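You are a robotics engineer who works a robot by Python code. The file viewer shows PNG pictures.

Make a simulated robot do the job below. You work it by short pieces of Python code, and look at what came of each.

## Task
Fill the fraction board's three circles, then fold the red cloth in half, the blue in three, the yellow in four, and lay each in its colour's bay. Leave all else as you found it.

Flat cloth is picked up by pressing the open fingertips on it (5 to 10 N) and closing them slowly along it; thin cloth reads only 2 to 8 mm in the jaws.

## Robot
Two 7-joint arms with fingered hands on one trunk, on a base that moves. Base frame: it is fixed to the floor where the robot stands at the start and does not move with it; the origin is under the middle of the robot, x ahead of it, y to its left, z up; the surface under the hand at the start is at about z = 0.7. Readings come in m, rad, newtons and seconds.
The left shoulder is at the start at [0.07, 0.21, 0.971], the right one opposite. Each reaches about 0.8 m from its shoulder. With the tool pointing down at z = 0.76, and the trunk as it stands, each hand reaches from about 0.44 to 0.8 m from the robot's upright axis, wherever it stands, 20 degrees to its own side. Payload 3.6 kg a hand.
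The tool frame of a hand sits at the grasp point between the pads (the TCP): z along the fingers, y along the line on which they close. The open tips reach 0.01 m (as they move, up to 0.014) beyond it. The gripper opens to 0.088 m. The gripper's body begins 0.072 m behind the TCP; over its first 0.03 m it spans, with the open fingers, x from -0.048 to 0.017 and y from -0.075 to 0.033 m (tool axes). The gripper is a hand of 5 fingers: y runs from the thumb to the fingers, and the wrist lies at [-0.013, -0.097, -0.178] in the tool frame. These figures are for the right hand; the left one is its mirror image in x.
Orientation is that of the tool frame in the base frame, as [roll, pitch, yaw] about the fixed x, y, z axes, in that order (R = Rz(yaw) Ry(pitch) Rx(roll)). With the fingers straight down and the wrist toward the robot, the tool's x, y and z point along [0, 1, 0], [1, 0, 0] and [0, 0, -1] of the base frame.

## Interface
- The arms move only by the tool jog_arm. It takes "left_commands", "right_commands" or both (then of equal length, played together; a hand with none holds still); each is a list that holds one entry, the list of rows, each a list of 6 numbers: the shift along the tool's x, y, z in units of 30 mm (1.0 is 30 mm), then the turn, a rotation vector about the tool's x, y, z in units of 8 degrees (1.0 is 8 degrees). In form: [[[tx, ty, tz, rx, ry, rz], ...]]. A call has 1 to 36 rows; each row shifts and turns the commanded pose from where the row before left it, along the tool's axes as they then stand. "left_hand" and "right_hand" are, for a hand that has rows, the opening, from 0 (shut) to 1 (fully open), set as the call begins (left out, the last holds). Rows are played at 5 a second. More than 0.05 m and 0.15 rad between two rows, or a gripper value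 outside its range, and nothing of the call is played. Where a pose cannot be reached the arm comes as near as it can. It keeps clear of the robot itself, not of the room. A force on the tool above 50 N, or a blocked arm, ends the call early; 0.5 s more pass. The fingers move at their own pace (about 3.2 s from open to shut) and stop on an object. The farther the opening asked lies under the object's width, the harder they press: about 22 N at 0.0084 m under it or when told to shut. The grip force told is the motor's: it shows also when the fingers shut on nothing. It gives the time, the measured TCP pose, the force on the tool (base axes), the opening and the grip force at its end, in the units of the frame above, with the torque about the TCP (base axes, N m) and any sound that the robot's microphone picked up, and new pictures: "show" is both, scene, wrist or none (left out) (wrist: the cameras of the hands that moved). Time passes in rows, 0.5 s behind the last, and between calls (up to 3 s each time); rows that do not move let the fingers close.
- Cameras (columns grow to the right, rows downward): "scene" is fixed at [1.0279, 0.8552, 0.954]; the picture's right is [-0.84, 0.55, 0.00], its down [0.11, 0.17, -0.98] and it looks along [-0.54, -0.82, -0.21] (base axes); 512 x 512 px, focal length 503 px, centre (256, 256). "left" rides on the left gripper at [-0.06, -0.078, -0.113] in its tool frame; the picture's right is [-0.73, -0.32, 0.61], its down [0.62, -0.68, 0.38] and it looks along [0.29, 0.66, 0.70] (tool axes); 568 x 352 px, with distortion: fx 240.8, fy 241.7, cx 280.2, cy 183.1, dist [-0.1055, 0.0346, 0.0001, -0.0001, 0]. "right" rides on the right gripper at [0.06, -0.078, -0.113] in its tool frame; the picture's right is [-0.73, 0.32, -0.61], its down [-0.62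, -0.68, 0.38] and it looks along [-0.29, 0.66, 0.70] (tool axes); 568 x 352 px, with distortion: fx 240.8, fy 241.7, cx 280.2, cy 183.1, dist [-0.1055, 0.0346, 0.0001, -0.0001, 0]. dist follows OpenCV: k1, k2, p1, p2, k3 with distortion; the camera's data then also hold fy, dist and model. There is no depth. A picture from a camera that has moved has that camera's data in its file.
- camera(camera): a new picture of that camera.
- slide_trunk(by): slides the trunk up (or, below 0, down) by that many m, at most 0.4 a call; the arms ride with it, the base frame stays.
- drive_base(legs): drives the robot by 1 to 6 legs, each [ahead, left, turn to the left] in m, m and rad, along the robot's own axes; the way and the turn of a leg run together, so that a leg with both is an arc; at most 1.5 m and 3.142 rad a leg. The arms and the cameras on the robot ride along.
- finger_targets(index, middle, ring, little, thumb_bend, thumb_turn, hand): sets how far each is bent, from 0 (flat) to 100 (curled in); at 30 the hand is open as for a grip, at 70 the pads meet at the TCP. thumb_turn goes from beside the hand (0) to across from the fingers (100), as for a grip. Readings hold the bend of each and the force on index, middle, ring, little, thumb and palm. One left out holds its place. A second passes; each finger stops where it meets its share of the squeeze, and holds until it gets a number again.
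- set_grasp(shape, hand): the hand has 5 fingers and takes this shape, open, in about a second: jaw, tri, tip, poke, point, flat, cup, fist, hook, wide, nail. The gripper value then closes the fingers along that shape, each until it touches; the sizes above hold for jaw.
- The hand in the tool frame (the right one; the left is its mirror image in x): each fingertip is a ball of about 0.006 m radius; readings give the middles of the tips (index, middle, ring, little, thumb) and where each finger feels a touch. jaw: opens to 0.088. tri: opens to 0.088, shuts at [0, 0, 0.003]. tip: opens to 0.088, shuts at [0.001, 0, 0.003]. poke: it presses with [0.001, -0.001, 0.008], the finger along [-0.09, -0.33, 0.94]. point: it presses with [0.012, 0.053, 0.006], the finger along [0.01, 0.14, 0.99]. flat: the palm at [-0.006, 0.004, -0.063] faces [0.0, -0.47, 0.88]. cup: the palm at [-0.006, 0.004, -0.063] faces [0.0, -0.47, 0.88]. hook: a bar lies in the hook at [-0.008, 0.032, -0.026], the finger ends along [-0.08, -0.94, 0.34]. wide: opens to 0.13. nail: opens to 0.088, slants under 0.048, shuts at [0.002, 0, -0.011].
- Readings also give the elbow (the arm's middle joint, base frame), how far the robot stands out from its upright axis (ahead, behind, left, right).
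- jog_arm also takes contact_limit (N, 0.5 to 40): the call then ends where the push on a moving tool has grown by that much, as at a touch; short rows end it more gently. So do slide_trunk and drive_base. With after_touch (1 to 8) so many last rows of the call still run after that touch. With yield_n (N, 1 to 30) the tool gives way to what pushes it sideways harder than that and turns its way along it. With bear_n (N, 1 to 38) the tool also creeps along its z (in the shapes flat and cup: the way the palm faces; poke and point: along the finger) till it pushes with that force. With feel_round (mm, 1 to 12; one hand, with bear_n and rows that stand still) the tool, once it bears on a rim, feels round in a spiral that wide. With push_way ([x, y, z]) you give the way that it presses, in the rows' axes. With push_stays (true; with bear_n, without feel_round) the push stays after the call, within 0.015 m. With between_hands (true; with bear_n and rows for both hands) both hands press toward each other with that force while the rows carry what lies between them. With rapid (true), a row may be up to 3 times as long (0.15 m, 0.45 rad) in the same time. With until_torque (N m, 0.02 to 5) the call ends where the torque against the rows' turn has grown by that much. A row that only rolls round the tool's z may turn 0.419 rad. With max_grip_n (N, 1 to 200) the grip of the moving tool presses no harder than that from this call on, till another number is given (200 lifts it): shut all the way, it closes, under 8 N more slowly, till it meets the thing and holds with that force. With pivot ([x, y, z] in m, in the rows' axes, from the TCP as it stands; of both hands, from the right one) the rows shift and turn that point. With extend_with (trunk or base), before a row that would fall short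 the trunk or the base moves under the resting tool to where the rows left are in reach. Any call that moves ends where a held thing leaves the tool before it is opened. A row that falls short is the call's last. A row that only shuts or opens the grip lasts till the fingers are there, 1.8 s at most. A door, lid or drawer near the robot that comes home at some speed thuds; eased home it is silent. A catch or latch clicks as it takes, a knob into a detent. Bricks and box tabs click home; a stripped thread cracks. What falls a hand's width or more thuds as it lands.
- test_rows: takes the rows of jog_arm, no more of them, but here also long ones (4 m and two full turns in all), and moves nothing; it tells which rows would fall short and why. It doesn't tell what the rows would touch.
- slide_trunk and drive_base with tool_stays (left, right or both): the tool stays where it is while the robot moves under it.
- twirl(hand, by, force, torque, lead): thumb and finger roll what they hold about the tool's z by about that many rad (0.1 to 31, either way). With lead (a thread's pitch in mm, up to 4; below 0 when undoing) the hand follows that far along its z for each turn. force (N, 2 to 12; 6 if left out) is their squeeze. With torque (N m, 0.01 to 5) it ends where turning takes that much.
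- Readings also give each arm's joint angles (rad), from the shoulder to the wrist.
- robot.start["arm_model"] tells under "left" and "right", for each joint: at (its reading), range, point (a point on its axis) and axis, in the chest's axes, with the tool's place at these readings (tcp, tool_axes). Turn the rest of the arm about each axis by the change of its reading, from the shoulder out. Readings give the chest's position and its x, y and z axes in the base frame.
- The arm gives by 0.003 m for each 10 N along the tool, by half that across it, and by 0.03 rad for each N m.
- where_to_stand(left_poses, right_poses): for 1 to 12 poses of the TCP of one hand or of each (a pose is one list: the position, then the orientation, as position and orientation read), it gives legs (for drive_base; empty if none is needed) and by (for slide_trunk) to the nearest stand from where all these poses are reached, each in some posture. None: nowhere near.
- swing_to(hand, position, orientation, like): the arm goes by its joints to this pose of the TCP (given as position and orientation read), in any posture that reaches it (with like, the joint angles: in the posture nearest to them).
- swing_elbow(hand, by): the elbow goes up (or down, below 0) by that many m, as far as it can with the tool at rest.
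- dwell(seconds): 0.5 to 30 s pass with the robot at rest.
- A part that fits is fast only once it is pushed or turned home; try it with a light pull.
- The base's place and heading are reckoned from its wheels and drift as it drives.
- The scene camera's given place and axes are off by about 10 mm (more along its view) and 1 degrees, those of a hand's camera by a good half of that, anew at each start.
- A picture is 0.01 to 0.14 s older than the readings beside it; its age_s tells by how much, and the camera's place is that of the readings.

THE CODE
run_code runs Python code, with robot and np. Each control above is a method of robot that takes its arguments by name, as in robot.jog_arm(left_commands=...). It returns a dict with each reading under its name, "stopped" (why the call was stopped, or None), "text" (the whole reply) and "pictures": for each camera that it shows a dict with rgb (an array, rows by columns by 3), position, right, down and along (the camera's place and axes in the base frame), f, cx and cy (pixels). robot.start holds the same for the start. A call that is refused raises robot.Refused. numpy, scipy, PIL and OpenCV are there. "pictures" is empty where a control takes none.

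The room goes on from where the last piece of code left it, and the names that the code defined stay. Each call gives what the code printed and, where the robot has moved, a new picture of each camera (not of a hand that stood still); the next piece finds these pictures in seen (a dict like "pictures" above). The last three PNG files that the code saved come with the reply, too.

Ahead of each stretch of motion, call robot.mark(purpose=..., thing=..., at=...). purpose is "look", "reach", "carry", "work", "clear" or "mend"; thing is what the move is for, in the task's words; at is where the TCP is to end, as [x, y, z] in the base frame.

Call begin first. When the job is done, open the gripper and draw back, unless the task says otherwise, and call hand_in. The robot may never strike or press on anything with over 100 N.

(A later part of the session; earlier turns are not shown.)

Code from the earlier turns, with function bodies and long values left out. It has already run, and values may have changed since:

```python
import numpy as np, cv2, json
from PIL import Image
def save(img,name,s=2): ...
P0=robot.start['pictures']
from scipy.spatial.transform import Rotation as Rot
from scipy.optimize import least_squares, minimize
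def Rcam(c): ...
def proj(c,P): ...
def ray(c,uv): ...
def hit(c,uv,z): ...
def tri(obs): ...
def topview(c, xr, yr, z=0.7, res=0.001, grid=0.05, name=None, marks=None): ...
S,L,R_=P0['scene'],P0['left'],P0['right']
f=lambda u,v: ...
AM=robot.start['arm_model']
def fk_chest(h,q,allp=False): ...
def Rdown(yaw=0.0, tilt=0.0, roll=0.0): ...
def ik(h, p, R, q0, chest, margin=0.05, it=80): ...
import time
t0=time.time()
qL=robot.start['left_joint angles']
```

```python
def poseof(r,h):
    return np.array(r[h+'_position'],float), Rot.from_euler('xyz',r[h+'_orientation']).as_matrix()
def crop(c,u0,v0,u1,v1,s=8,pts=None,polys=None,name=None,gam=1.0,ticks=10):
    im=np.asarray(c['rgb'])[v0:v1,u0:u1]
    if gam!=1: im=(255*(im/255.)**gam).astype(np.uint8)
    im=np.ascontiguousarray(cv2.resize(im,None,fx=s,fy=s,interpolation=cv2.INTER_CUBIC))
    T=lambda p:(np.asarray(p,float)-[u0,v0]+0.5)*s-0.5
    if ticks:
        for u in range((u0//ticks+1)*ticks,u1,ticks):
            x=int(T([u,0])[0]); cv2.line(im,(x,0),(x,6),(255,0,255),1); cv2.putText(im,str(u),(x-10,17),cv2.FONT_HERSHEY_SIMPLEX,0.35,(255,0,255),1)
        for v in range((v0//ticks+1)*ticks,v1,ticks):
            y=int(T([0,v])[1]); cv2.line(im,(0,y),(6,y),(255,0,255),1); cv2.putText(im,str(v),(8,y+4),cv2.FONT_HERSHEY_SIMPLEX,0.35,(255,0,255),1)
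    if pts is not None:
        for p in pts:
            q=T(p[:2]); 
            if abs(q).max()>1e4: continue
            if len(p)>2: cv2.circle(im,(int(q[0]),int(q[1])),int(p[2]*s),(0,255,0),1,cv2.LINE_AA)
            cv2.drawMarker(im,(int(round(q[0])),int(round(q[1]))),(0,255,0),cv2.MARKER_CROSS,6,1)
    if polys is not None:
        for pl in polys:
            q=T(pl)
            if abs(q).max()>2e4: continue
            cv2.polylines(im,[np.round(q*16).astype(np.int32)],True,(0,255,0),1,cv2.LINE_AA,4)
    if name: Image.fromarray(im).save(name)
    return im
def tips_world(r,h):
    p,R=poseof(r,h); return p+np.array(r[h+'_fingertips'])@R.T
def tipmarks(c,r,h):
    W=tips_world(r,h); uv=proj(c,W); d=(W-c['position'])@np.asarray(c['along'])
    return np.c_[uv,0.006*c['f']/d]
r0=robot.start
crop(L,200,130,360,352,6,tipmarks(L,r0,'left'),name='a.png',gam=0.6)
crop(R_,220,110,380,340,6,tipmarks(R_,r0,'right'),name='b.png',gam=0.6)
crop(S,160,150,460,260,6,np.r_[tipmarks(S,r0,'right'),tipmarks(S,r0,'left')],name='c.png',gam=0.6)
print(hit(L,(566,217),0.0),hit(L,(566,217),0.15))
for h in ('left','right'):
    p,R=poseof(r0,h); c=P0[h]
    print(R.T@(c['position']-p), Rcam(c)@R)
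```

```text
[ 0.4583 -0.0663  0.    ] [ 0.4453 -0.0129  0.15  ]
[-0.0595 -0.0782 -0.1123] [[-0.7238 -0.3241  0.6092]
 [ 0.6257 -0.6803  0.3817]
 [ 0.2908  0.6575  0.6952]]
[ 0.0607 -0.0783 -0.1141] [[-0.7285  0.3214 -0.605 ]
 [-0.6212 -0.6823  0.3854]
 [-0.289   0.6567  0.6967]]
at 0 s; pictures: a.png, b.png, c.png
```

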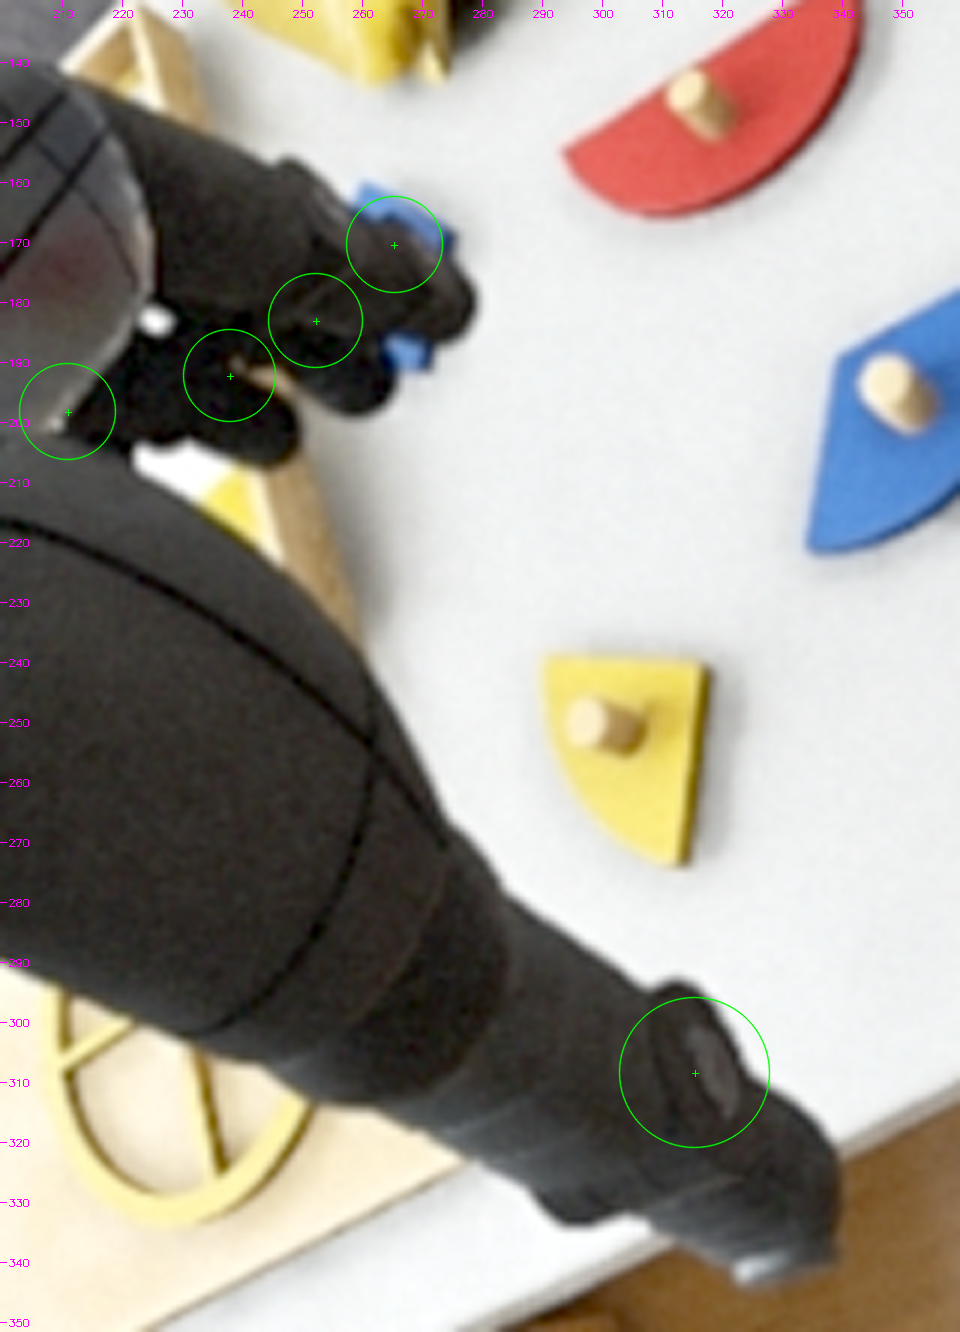

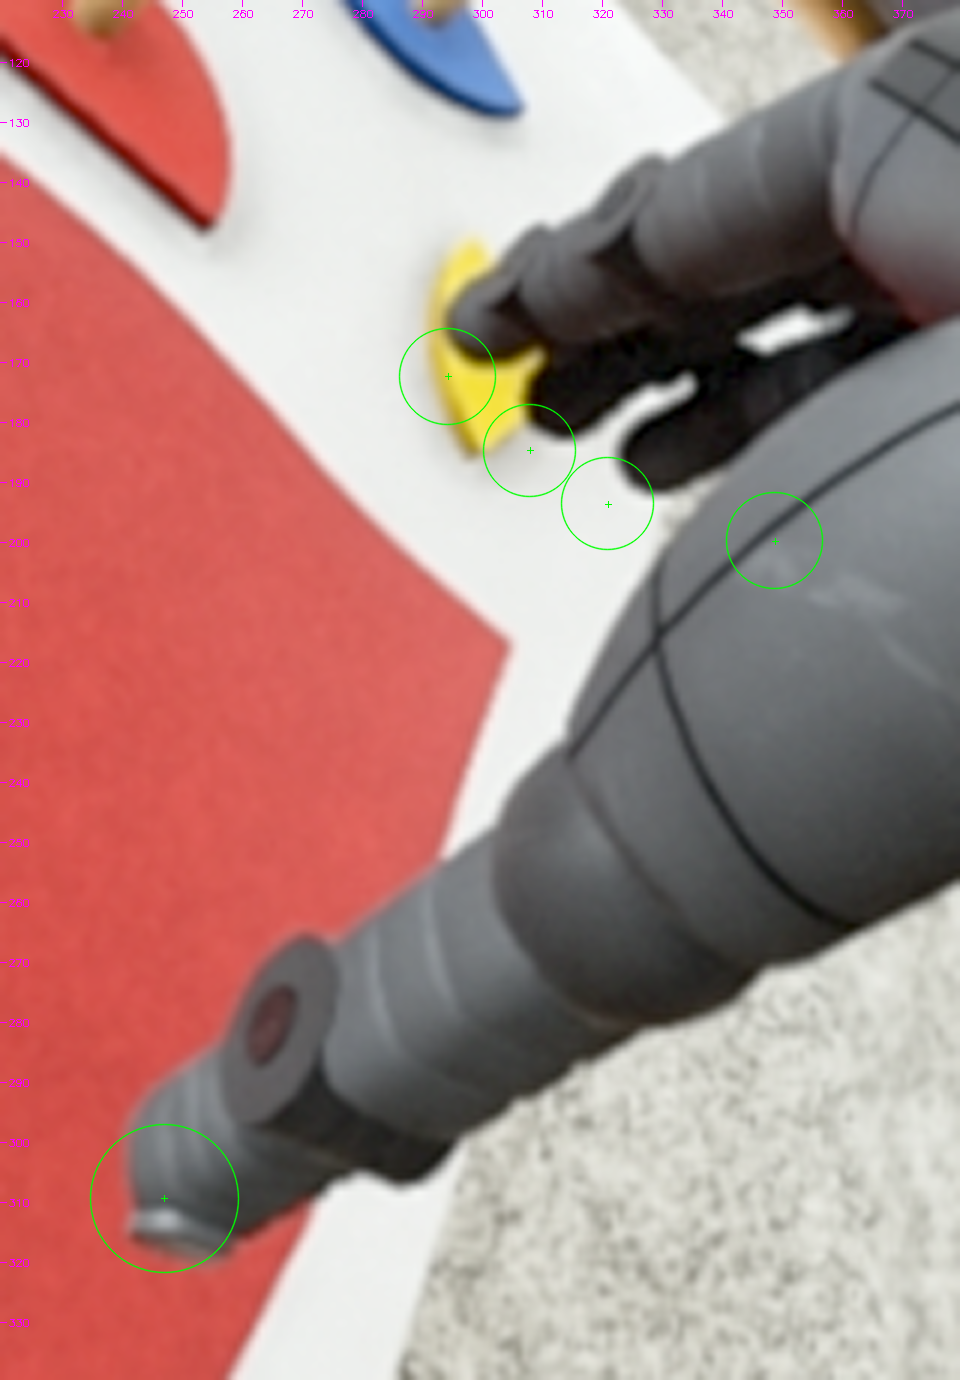

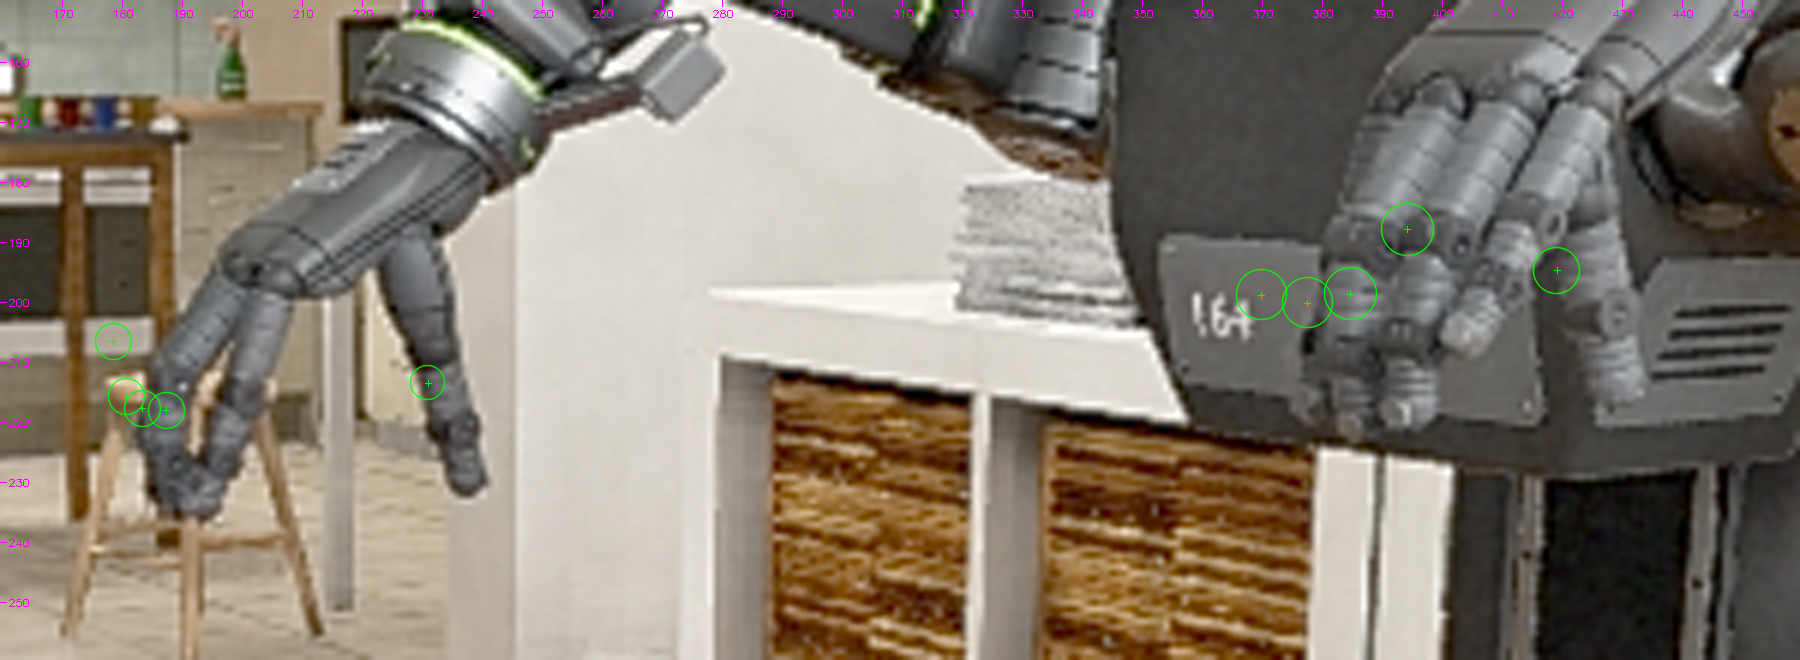

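```python
CAL={'left':np.zeros(6),'right':np.zeros(6),'scene':np.zeros(6)}
def corr(c,d):
    Rc=Rcam(c); u,_,vt=np.linalg.svd(Rc); Rc=u@vt
    o=dict(c); o['position']=np.asarray(c['position'])+Rc.T@d[:3]
    Rn=Rot.from_rotvec(d[3:6]).as_matrix()@Rc
    o['right'],o['down'],o['along']=Rn
    return o
TL,TR=tips_world(r0,'left'),tips_world(r0,'right')
fixed=[('left',TL[0],(272.5,180)),('left',TL[1],(258.5,192.5)),('left',TL[2],(243.5,201)),('left',TL[4],(327,329)),
 ('right',TR[0],(300.5,163.5)),('right',TR[1],(314,176)),('right',TR[2],(329,185)),('right',TR[4],(252.5,306)),
 ('scene',TR[4],(237.5,229)),('scene',TR[0],(193.5,232.5)),('scene',TL[4],(429.5,213.5)),('scene',TL[2],(394.5,217)),('scene',TL[3],(404,204.5)),('scene',TL[1],(385,219)),('scene',TL[0],(378,216.5))]
free={'c1':(0,[('scene',f(572,974)),('left',f(1190,185)),('right',f(483,257))]),
 'c2':(0,[('scene',f(952,914)),('left',f(1643,497))]),
 'c3':(0,[('scene',f(428,874)),('right',f(915,652))]),
 'c4':(0,[('scene',f(332,1428)),('left',f(698,373))]),
 'c5':(0,[('scene',f(172,1114)),('left',f(918,160))]),
 'Y3':(1,[('scene',f(694,943)),('left',f(1147,262)),('right',f(267,147))]),
 'Y2':(1,[('scene',f(932,917)),('left',f(1308,465))]),
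 'B1':(1,[('scene',f(1022,981)),('left',f(1044,580))]),
 'Y1':(1,[('scene',f(1215,1032)),('left',f(896,750))]),
 'R1':(1,[('scene',f(841,1018)),('left',f(945,435))]),
 'R2':(1,[('scene',f(432,908)),('left',f(1253,10)),('right',f(724,315))]),
 'B3':(1,[('scene',f(227,904)),('right',f(891,319))]),
}
names=list(free)
def res0(x):
    C={k:corr(P0[k],x[6*i:6*i+6]) for i,k in enumerate(['left','right','scene'])}
    r=[x[0:3]/0.005,x[3:6]/0.012,x[6:9]/0.005,x[9:12]/0.012,x[12:15]/0.012,x[15:18]/0.02]
    for k,P,uv in fixed: r.append((proj(C[k],P)-uv)/1.5)
    for i,n in enumerate(names):
        P=np.r_[x[20+2*i:22+2*i],x[18+free[n][0]]]
        for k,uv in free[n][1]: r.append((proj(C[k],P)-uv)/0.6)
    return np.concatenate(r)
x0=np.r_[np.zeros(18),0.70,0.727,np.concatenate([hit(P0[free[n][1][1][0]],free[n][1][1][1],0.7+0.027*free[n][0])[:2] for n in names])]
s=least_squares(res0,x0,x_scale=0.01)
cov=np.linalg.inv(s.jac.T@s.jac)
print(s.cost,s.x[:20],np.sqrt(np.diag(cov))[:20]); print(np.round(s.fun,1))
for i,n in enumerate(names): print(n,s.x[20+2*i:22+2*i])
for i,k in enumerate(['left','right','scene']): CAL[k]=s.x[6*i:6*i+6].copy()
ZT=s.x[18]
for k in P0: topview(corr(P0[k],CAL[k]),(0.35,1.0),(-0.25,1.0),z=ZT+0.007,name='t_%s.png'%k)
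```

```text
14.74828586341516 [-0.0061 -0.0081  0.005   0.006  -0.0056  0.004  -0.0033  0.0065  0.0066 -0.0043  0.0051  0.0027 -0.009  -0.0043  0.0045 -0.0274  0.0042  0.0085  0.7011
  0.7244] [0.0008 0.0011 0.0013 0.0042 0.0041 0.0035 0.001  0.0015 0.0014 0.0075 0.0056 0.004  0.0049 0.0024 0.0046 0.0026 0.0055 0.0019 0.0014 0.0012]
[-1.2 -1.6  1.   0.5 -0.5  0.3 -0.7  1.3  1.3 -0.4  0.4  0.2 -0.7 -0.4  0.4 -1.4  0.2  0.4 -0.3 -0.2 -0.2 -0.  -0.1  0.4  0.3 -0.7  0.1  0.3  0.4  0.7 -0.7
  1.   0.2 -1.1  0.1 -0.   0.5  0.5 -0.8 -0.7 -0.1 -0.4  0.1  0.8  1.4 -0.9  0.8 -0.1 -0.5  0.   0.1 -0.5 -0.6  0.1 -0.7 -0.2  0.   0.4  0.1 -0.5  0.1 -0.1
 -0.1  0.1  0.4  0.3 -0.1 -0.1  0.1  0.3  0.4  0.9 -0.  -0.9 -0.1 -0.   0.   0.6  0.1 -0.  -0.2 -0.6 -0.2  0.2 -0.2 -0.2 -0.2  0.2 -0.   0.3  0.1  0.   0.1
 -0.4 -0.3  0.2  0.2  0.2  0.4  0.4  0.6 -0.4]
c1 [0.6992 0.1379]
c2 [0.4494 0.1529]
c3 [ 0.6875 -0.1083]
c4 [0.9277 0.4643]
c5 [0.9191 0.2179]
Y3 [0.654 0.192]
Y2 [0.517  0.2175]
B1 [0.548  0.3245]
Y1 [0.524  0.4227]
R1 [0.6541 0.3227]
R2 [0.7444 0.0534]
B3 [ 0.8405 -0.0113]
at 0 s; pictures: t_scene.png, t_right.png, t_left.png
```

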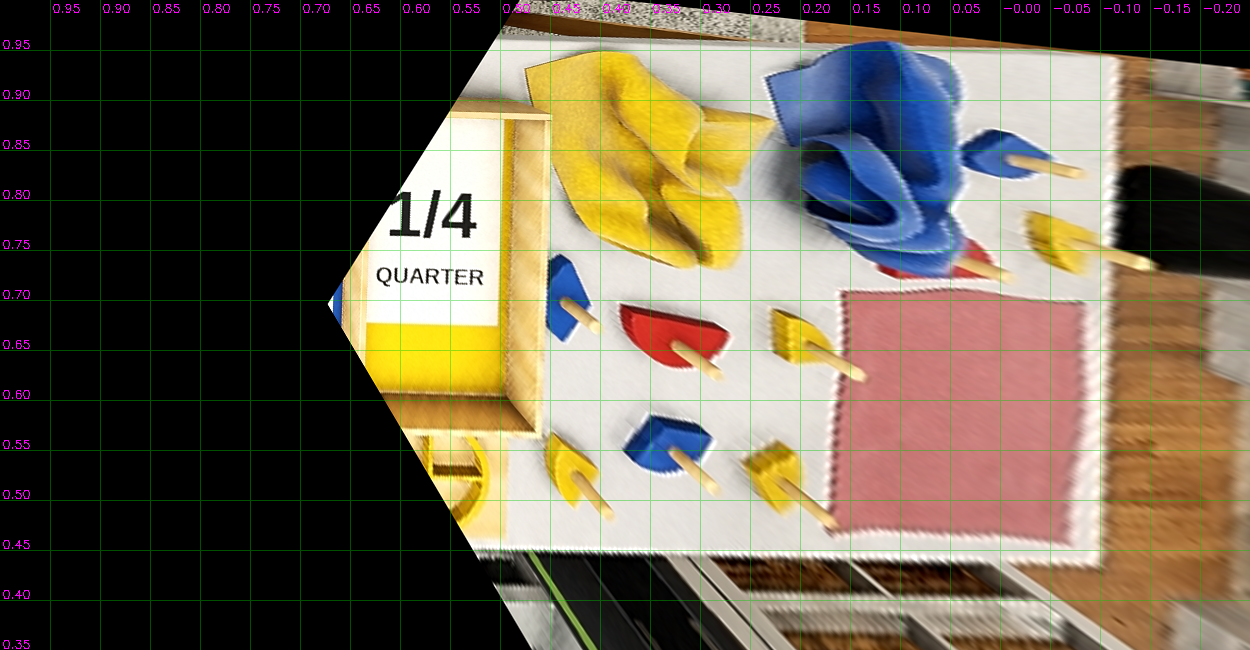

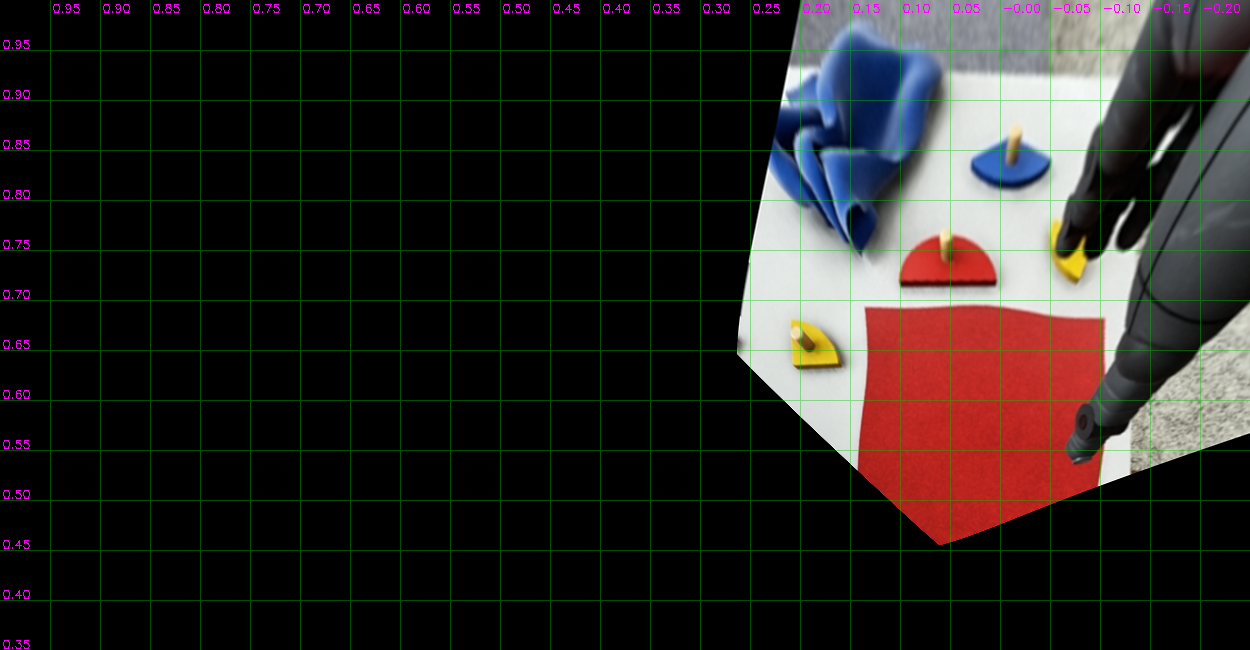

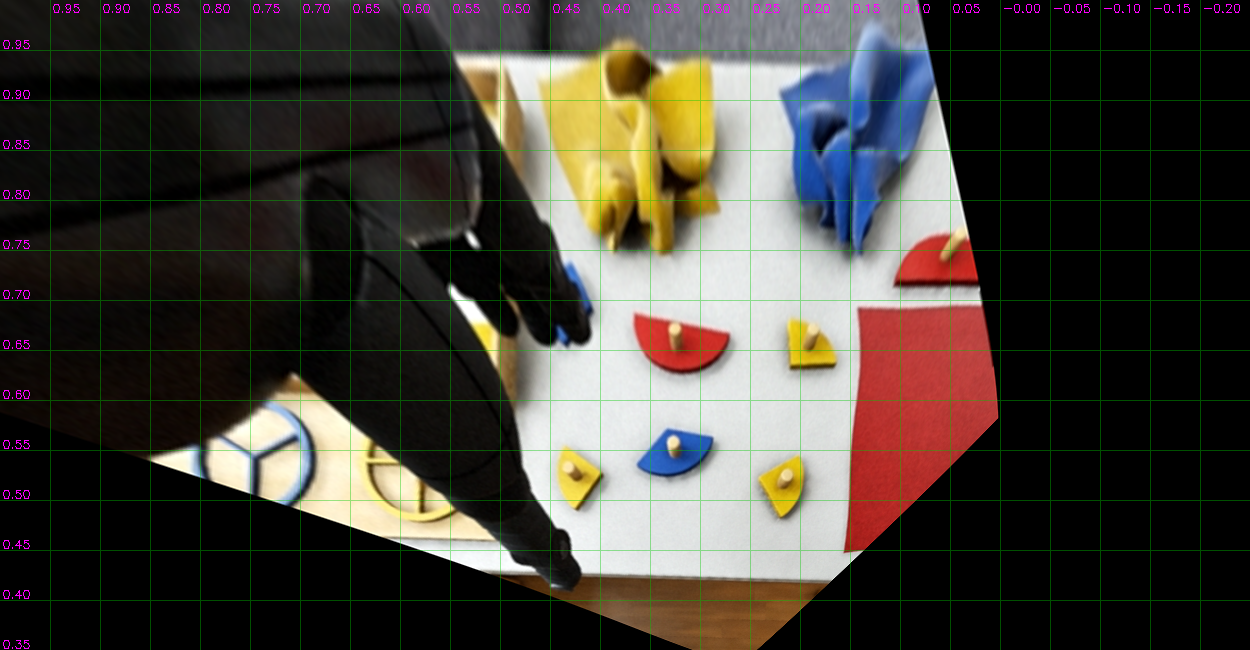

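```python
LAST=dict(robot.start); VIEWS=[]; STAND=[0]
def keep(r,tag=''):
    global LAST
    if 'left_position' in r: LAST=r
    for k,c in r.get('pictures',{}).items():
        VIEWS.append(dict(cam=k,c=c,r=LAST,stand=STAND[0],tag=tag))
    return r
keep(robot.start,'start')
def cur(h): return poseof(LAST,h)
def yawof(R): return np.degrees(np.arctan2(-R[0,0],R[1,0]))
def brief(r,hs=('left','right')):
    s='t=%.1f stopped=%s'%(r['t'],r['stopped'])
    for h in hs:
        p,R=poseof(r,h)
        s+='\n %s p=%s yaw=%.1f zax=%s F=%s w=%.4f gf=%.1f ff=%s'%(h,np.round(p,4),yawof(R),np.round(R[:,2],3),np.round(r[h+'_ft_force'],1),r[h+'_width'],r[h+'_gripper_force'],r[h+'_finger forces'])
    for l in r['text'].split('\n'):
        if not (l.startswith('left_') or l.startswith('right_') or l.startswith(('t:','trunk travel','robot x','stands out','chest '))) and l.strip(): s+='\n  | '+l[:300]
    print(s)
def plan(wps,v=0.04,w=0.13,blend=1.5,start=None,n=None):
    # wps: {hand:[(p,R),...]} ; v may be a list per segment
    hs=list(wps); K=len(wps[hs[0]])
    P={};Q={}
    for h in hs:
        st=start[h] if start and h in start else cur(h)
        ps=[st[0]];Rs=[st[1]]
        for p,R in wps[h]:
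            ps.append(ps[-1] if p is None else np.asarray(p,float)); Rs.append(Rs[-1] if R is None else R)
        P[h]=np.array(ps); q=Rot.from_matrix(np.array(Rs)).as_quat()
        for i in range(1,len(q)):
            if q[i]@q[i-1]<0:q[i]=-q[i]
        Q[h]=q
    vv=np.broadcast_to(v,(K,))
    T=np.array([max(max(np.linalg.norm(P[h][i+1]-P[h][i])/vv[i],(Rot.from_quat(Q[h][i]).inv()*Rot.from_quat(Q[h][i+1])).magnitude()/w,1e-3) for h in hs) for i in range(K)])
    Sg=np.r_[0,np.cumsum(T)]
    N=n or int(np.ceil(Sg[-1]+blend-1e-6)); N=max(N,1)
    ts=np.linspace(-blend/2,Sg[-1]+blend/2,N+1)
    out={}
    for h in hs:
        poses=[]
        for t in ts:
            u=np.clip(t+np.linspace(-blend/2,blend/2,21),0,Sg[-1])
            p=np.array([np.interp(u,Sg,P[h][:,j]) for j in range(3)]).mean(1)
            i=np.clip(np.searchsorted(Sg,u,side='right')-1,0,K-1); fr=(u-Sg[i])/T[i]
            ra=Rot.from_quat(Q[h][i]); rb=Rot.from_quat(Q[h][i+1])
            rr=ra*Rot.from_rotvec((ra.inv()*rb).as_rotvec()*fr[:,None])
            poses.append((p,rr.mean().as_matrix()))
        out[h]=poses
    return out
def torows(poses):
    rows=[]
    for (p0,R0),(p1,R1) in zip(poses[:-1],poses[1:]):
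        rows.append([float(a) for a in np.r_[R0.T@(p1-p0)/0.03,Rot.from_matrix(R0.T@R1).as_rotvec()/np.radians(8)]])
    return rows
def test(wps,**k):
    pl=plan(wps,**k); a={h+'_commands':[torows(pl[h])[:36]] for h in pl}
    r=robot.test_rows(**a); print(len(pl[list(pl)[0]])-1,'rows:',r['text'][:700]); return r
def go(wps,v=0.04,w=0.13,blend=1.5,grip=None,show='wrist',tag='',hold=0,quiet=False,start=None,n=None,**kw):
    pl=plan(wps,v,w,blend,start,n); rows={h:torows(pl[h])+[[0.]*6]*hold for h in pl}
    N=len(rows[list(rows)[0]]); r=None
    for i0 in range(0,N,36):
        a={h+'_commands':[rows[h][i0:i0+36]] for h in rows}
        if grip and i0==0:
            for h,g in grip.items(): a[h+'_hand']=float(g)
        if show and i0+36>=N: a['show']=show
        r=keep(robot.jog_arm(**a,**kw),tag)
        if r['stopped']: break
    if not quiet: brief(r,list(wps))
    return r
def snap(k,tag=''):
    r=robot.camera(camera=k); c=r['pictures'][k]
    VIEWS.append(dict(cam=k,c=c,r=LAST,stand=STAND[0],tag=tag)); return corr(c,CAL[k])
def lastview(k):
    for v in VIEWS[::-1]:
        if v['cam']==k: return corr(v['c'],CAL[k])
robot.mark(purpose='reach',thing='yellow quarter piece',at=[0.524,0.423,0.72])
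r=keep(robot.set_grasp(shape='tri',hand='left')); print(r['text'])
test({'left':[([0.524,0.4227,0.79],Rdown(0))]})
r=go({'left':[([0.524,0.4227,0.79],Rdown(0))]},grip={'left':0.45},tag='overY1',show='both')
print(r['text'])
```

```text
t: 0.9
left_position: [0.4502, 0.3485, 0.8863]
left_orientation: [-3.14, 0.002, 1.571]
left_ft_force: [-0.2, -0.1, 0.1]
left_wrist_torque: [0.01, -0.01, 0.01]
left_width: 0.0862
left_gripper_force: 0.0
left_shape: tri
left_bend: [31.0, 30.0, 92.0, 93.0, 30.0, 97.0]
left_finger forces: [0.0, 0.0, 0.0, 0.0, 0.0, 0.0]
left_fingertips: [[-0.0068, 0.0492, 0.0019], [0.0073, 0.0498, 0.0026], [0.0208, -0.0055, -0.0436], [0.0312, -0.0067, -0.0464], [-0.0005, -0.0501, 0.001]]
left_joint angles: [2.485, 1.496, -2.183, 2.166, 1.389, -1.276, 0.689]
left_elbow: [0.112, 0.514, 0.998]
right_position: [0.5683, -0.0169, 0.8276]
right_orientation: [-3.14, 0.002, 1.571]
right_ft_force: [0.0, -0.1, -0.1]
right_wrist_torque: [0.02, -0.01, 0.01]
right_width: 0.0877
right_gripper_force: 0.1
right_shape: jaw
right_bend: [30.0, 30.0, 30.0, 30.0, 30.0, 97.0]
right_finger forces: [0.1, 0.0, 0.1, 0.0, 0.0, 0.1]
right_fingertips: [[0.0059, 0.0491, 0.0022], [-0.0095, 0.0502, 0.0033], [-0.022, 0.05, 0.0009], [-0.0362, 0.0474, -0.0156], [0.0003, -0.0499, 0.0011]]
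right_joint angles: [1.944, 0.353, -1.927, 1.696, 1.234, -1.173, 1.461]
right_elbow: [0.351, -0.291, 1.07]
trunk travel left (down, up): [-0.507, 0.433]
robot x, y, heading: [0.0014, -0.0014, -0.001]
stands out: [0.63, 0.27, 0.58, 0.36]
chest position: [0.0025, 0.0012, 0.9709]
chest axes: [[1.0, 0.0, -0.0025], [0.0, 1.0, -0.0013], [0.0025, 0.0013, 1.0]]
6 rows: every row is in reach
left fingertips at the last pose, as now bent (base frame): [[0.572, 0.415, 0.789], [0.573, 0.429, 0.788], [0.517, 0.443, 0.834], [0.516, 0.453, 0.838], [0.473, 0.422, 0.79]]
t=2.9 stopped=None
 left p=[0.5233 0.423  0.7896] yaw=-0.1 zax=[-0.002  0.002 -1.   ] F=[-0.3  0.1  0. ] w=0.0392 gf=0.0 ff=[0.0, 0.0, 0.0, 0.0, 0.0, 0.0]
  | left joints allow a turn about the tool's z of: [1.396, -1.396]
t: 2.9
left_position: [0.5233, 0.423, 0.7896]
left_orientation: [-3.14, -0.002, 1.569]
left_ft_force: [-0.3, 0.1, 0.0]
left_wrist_torque: [-0.03, -0.03, 0.01]
left_width: 0.0392
left_gripper_force: 0.0
left_shape: tri
left_bend: [52.0, 52.0, 95.0, 96.0, 52.0, 100.0]
left_finger forces: [0.0, 0.0, 0.0, 0.0, 0.0, 0.0]
left_fingertips: [[-0.0067, 0.0255, 0.0029], [0.0064, 0.0255, 0.0032], [0.0208, -0.0051, -0.0473], [0.0306, -0.0059, -0.0519], [-0.0002, -0.0253, 0.0023]]
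left_joint angles: [2.065, 1.41, -2.128, 1.794, 1.353, -0.892, 0.466]
left_elbow: [0.142, 0.509, 0.992]
right_position: [0.5683, -0.0169, 0.8277]
right_orientation: [-3.14, 0.002, 1.571]
right_ft_force: [0.1, 0.1, 0.0]
right_wrist_torque: [-0.01, 0.01, 0.0]
right_width: 0.0877
right_gripper_force: 0.1
right_shape: jaw
right_bend: [30.0, 30.0, 30.0, 30.0, 30.0, 97.0]
right_finger forces: [0.1, 0.0, 0.0, 0.0, 0.0, 0.1]
right_fingertips: [[0.0059, 0.0491, 0.0022], [-0.0095, 0.0502, 0.0033], [-0.022, 0.05, 0.0009], [-0.0362, 0.0474, -0.0156], [0.0003, -0.0499, 0.0011]]
right_joint angles: [1.944, 0.353, -1.925, 1.698, 1.236, -1.175, 1.459]
right_elbow: [0.35, -0.291, 1.07]
left joints allow a turn about the tool's z of: [1.396, -1.396]
trunk travel left (down, up): [-0.507, 0.433]
robot x, y, heading: [0.0014, -0.0014, -0.001]
stands out: [0.63, 0.27, 0.57, 0.36]
chest position: [0.0027, 0.0014, 0.9704]
chest axes: [[1.0, -0.0001, -0.0028], [0.0001, 1.0, -0.0014], [0.0028, 0.0014, 1.0]]
at 3 s; pictures: scene, left
```

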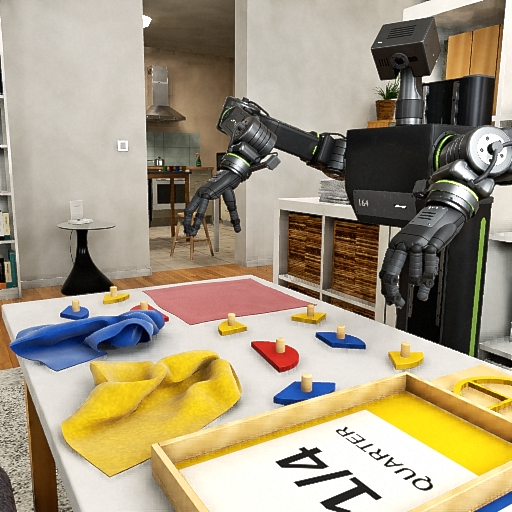

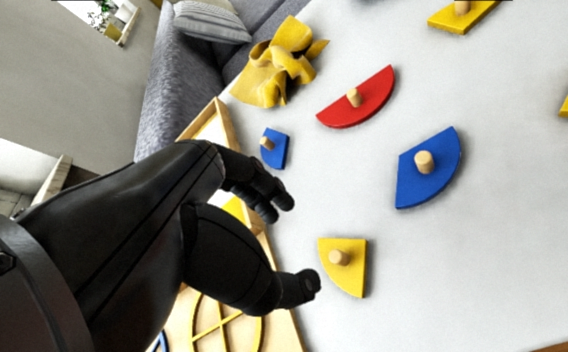

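```python
c=lastview('left')
crop(c,140,170,400,352,6,tipmarks(c,LAST,'left'),name='a.png')
crop(c,300,40,480,220,7,name='b.png')
cs=lastview('scene')
crop(cs,370,270,512,430,9,tipmarks(cs,LAST,'left'),name='c.png')
```

```text
at 3 s; pictures: a.png, b.png, c.png
```

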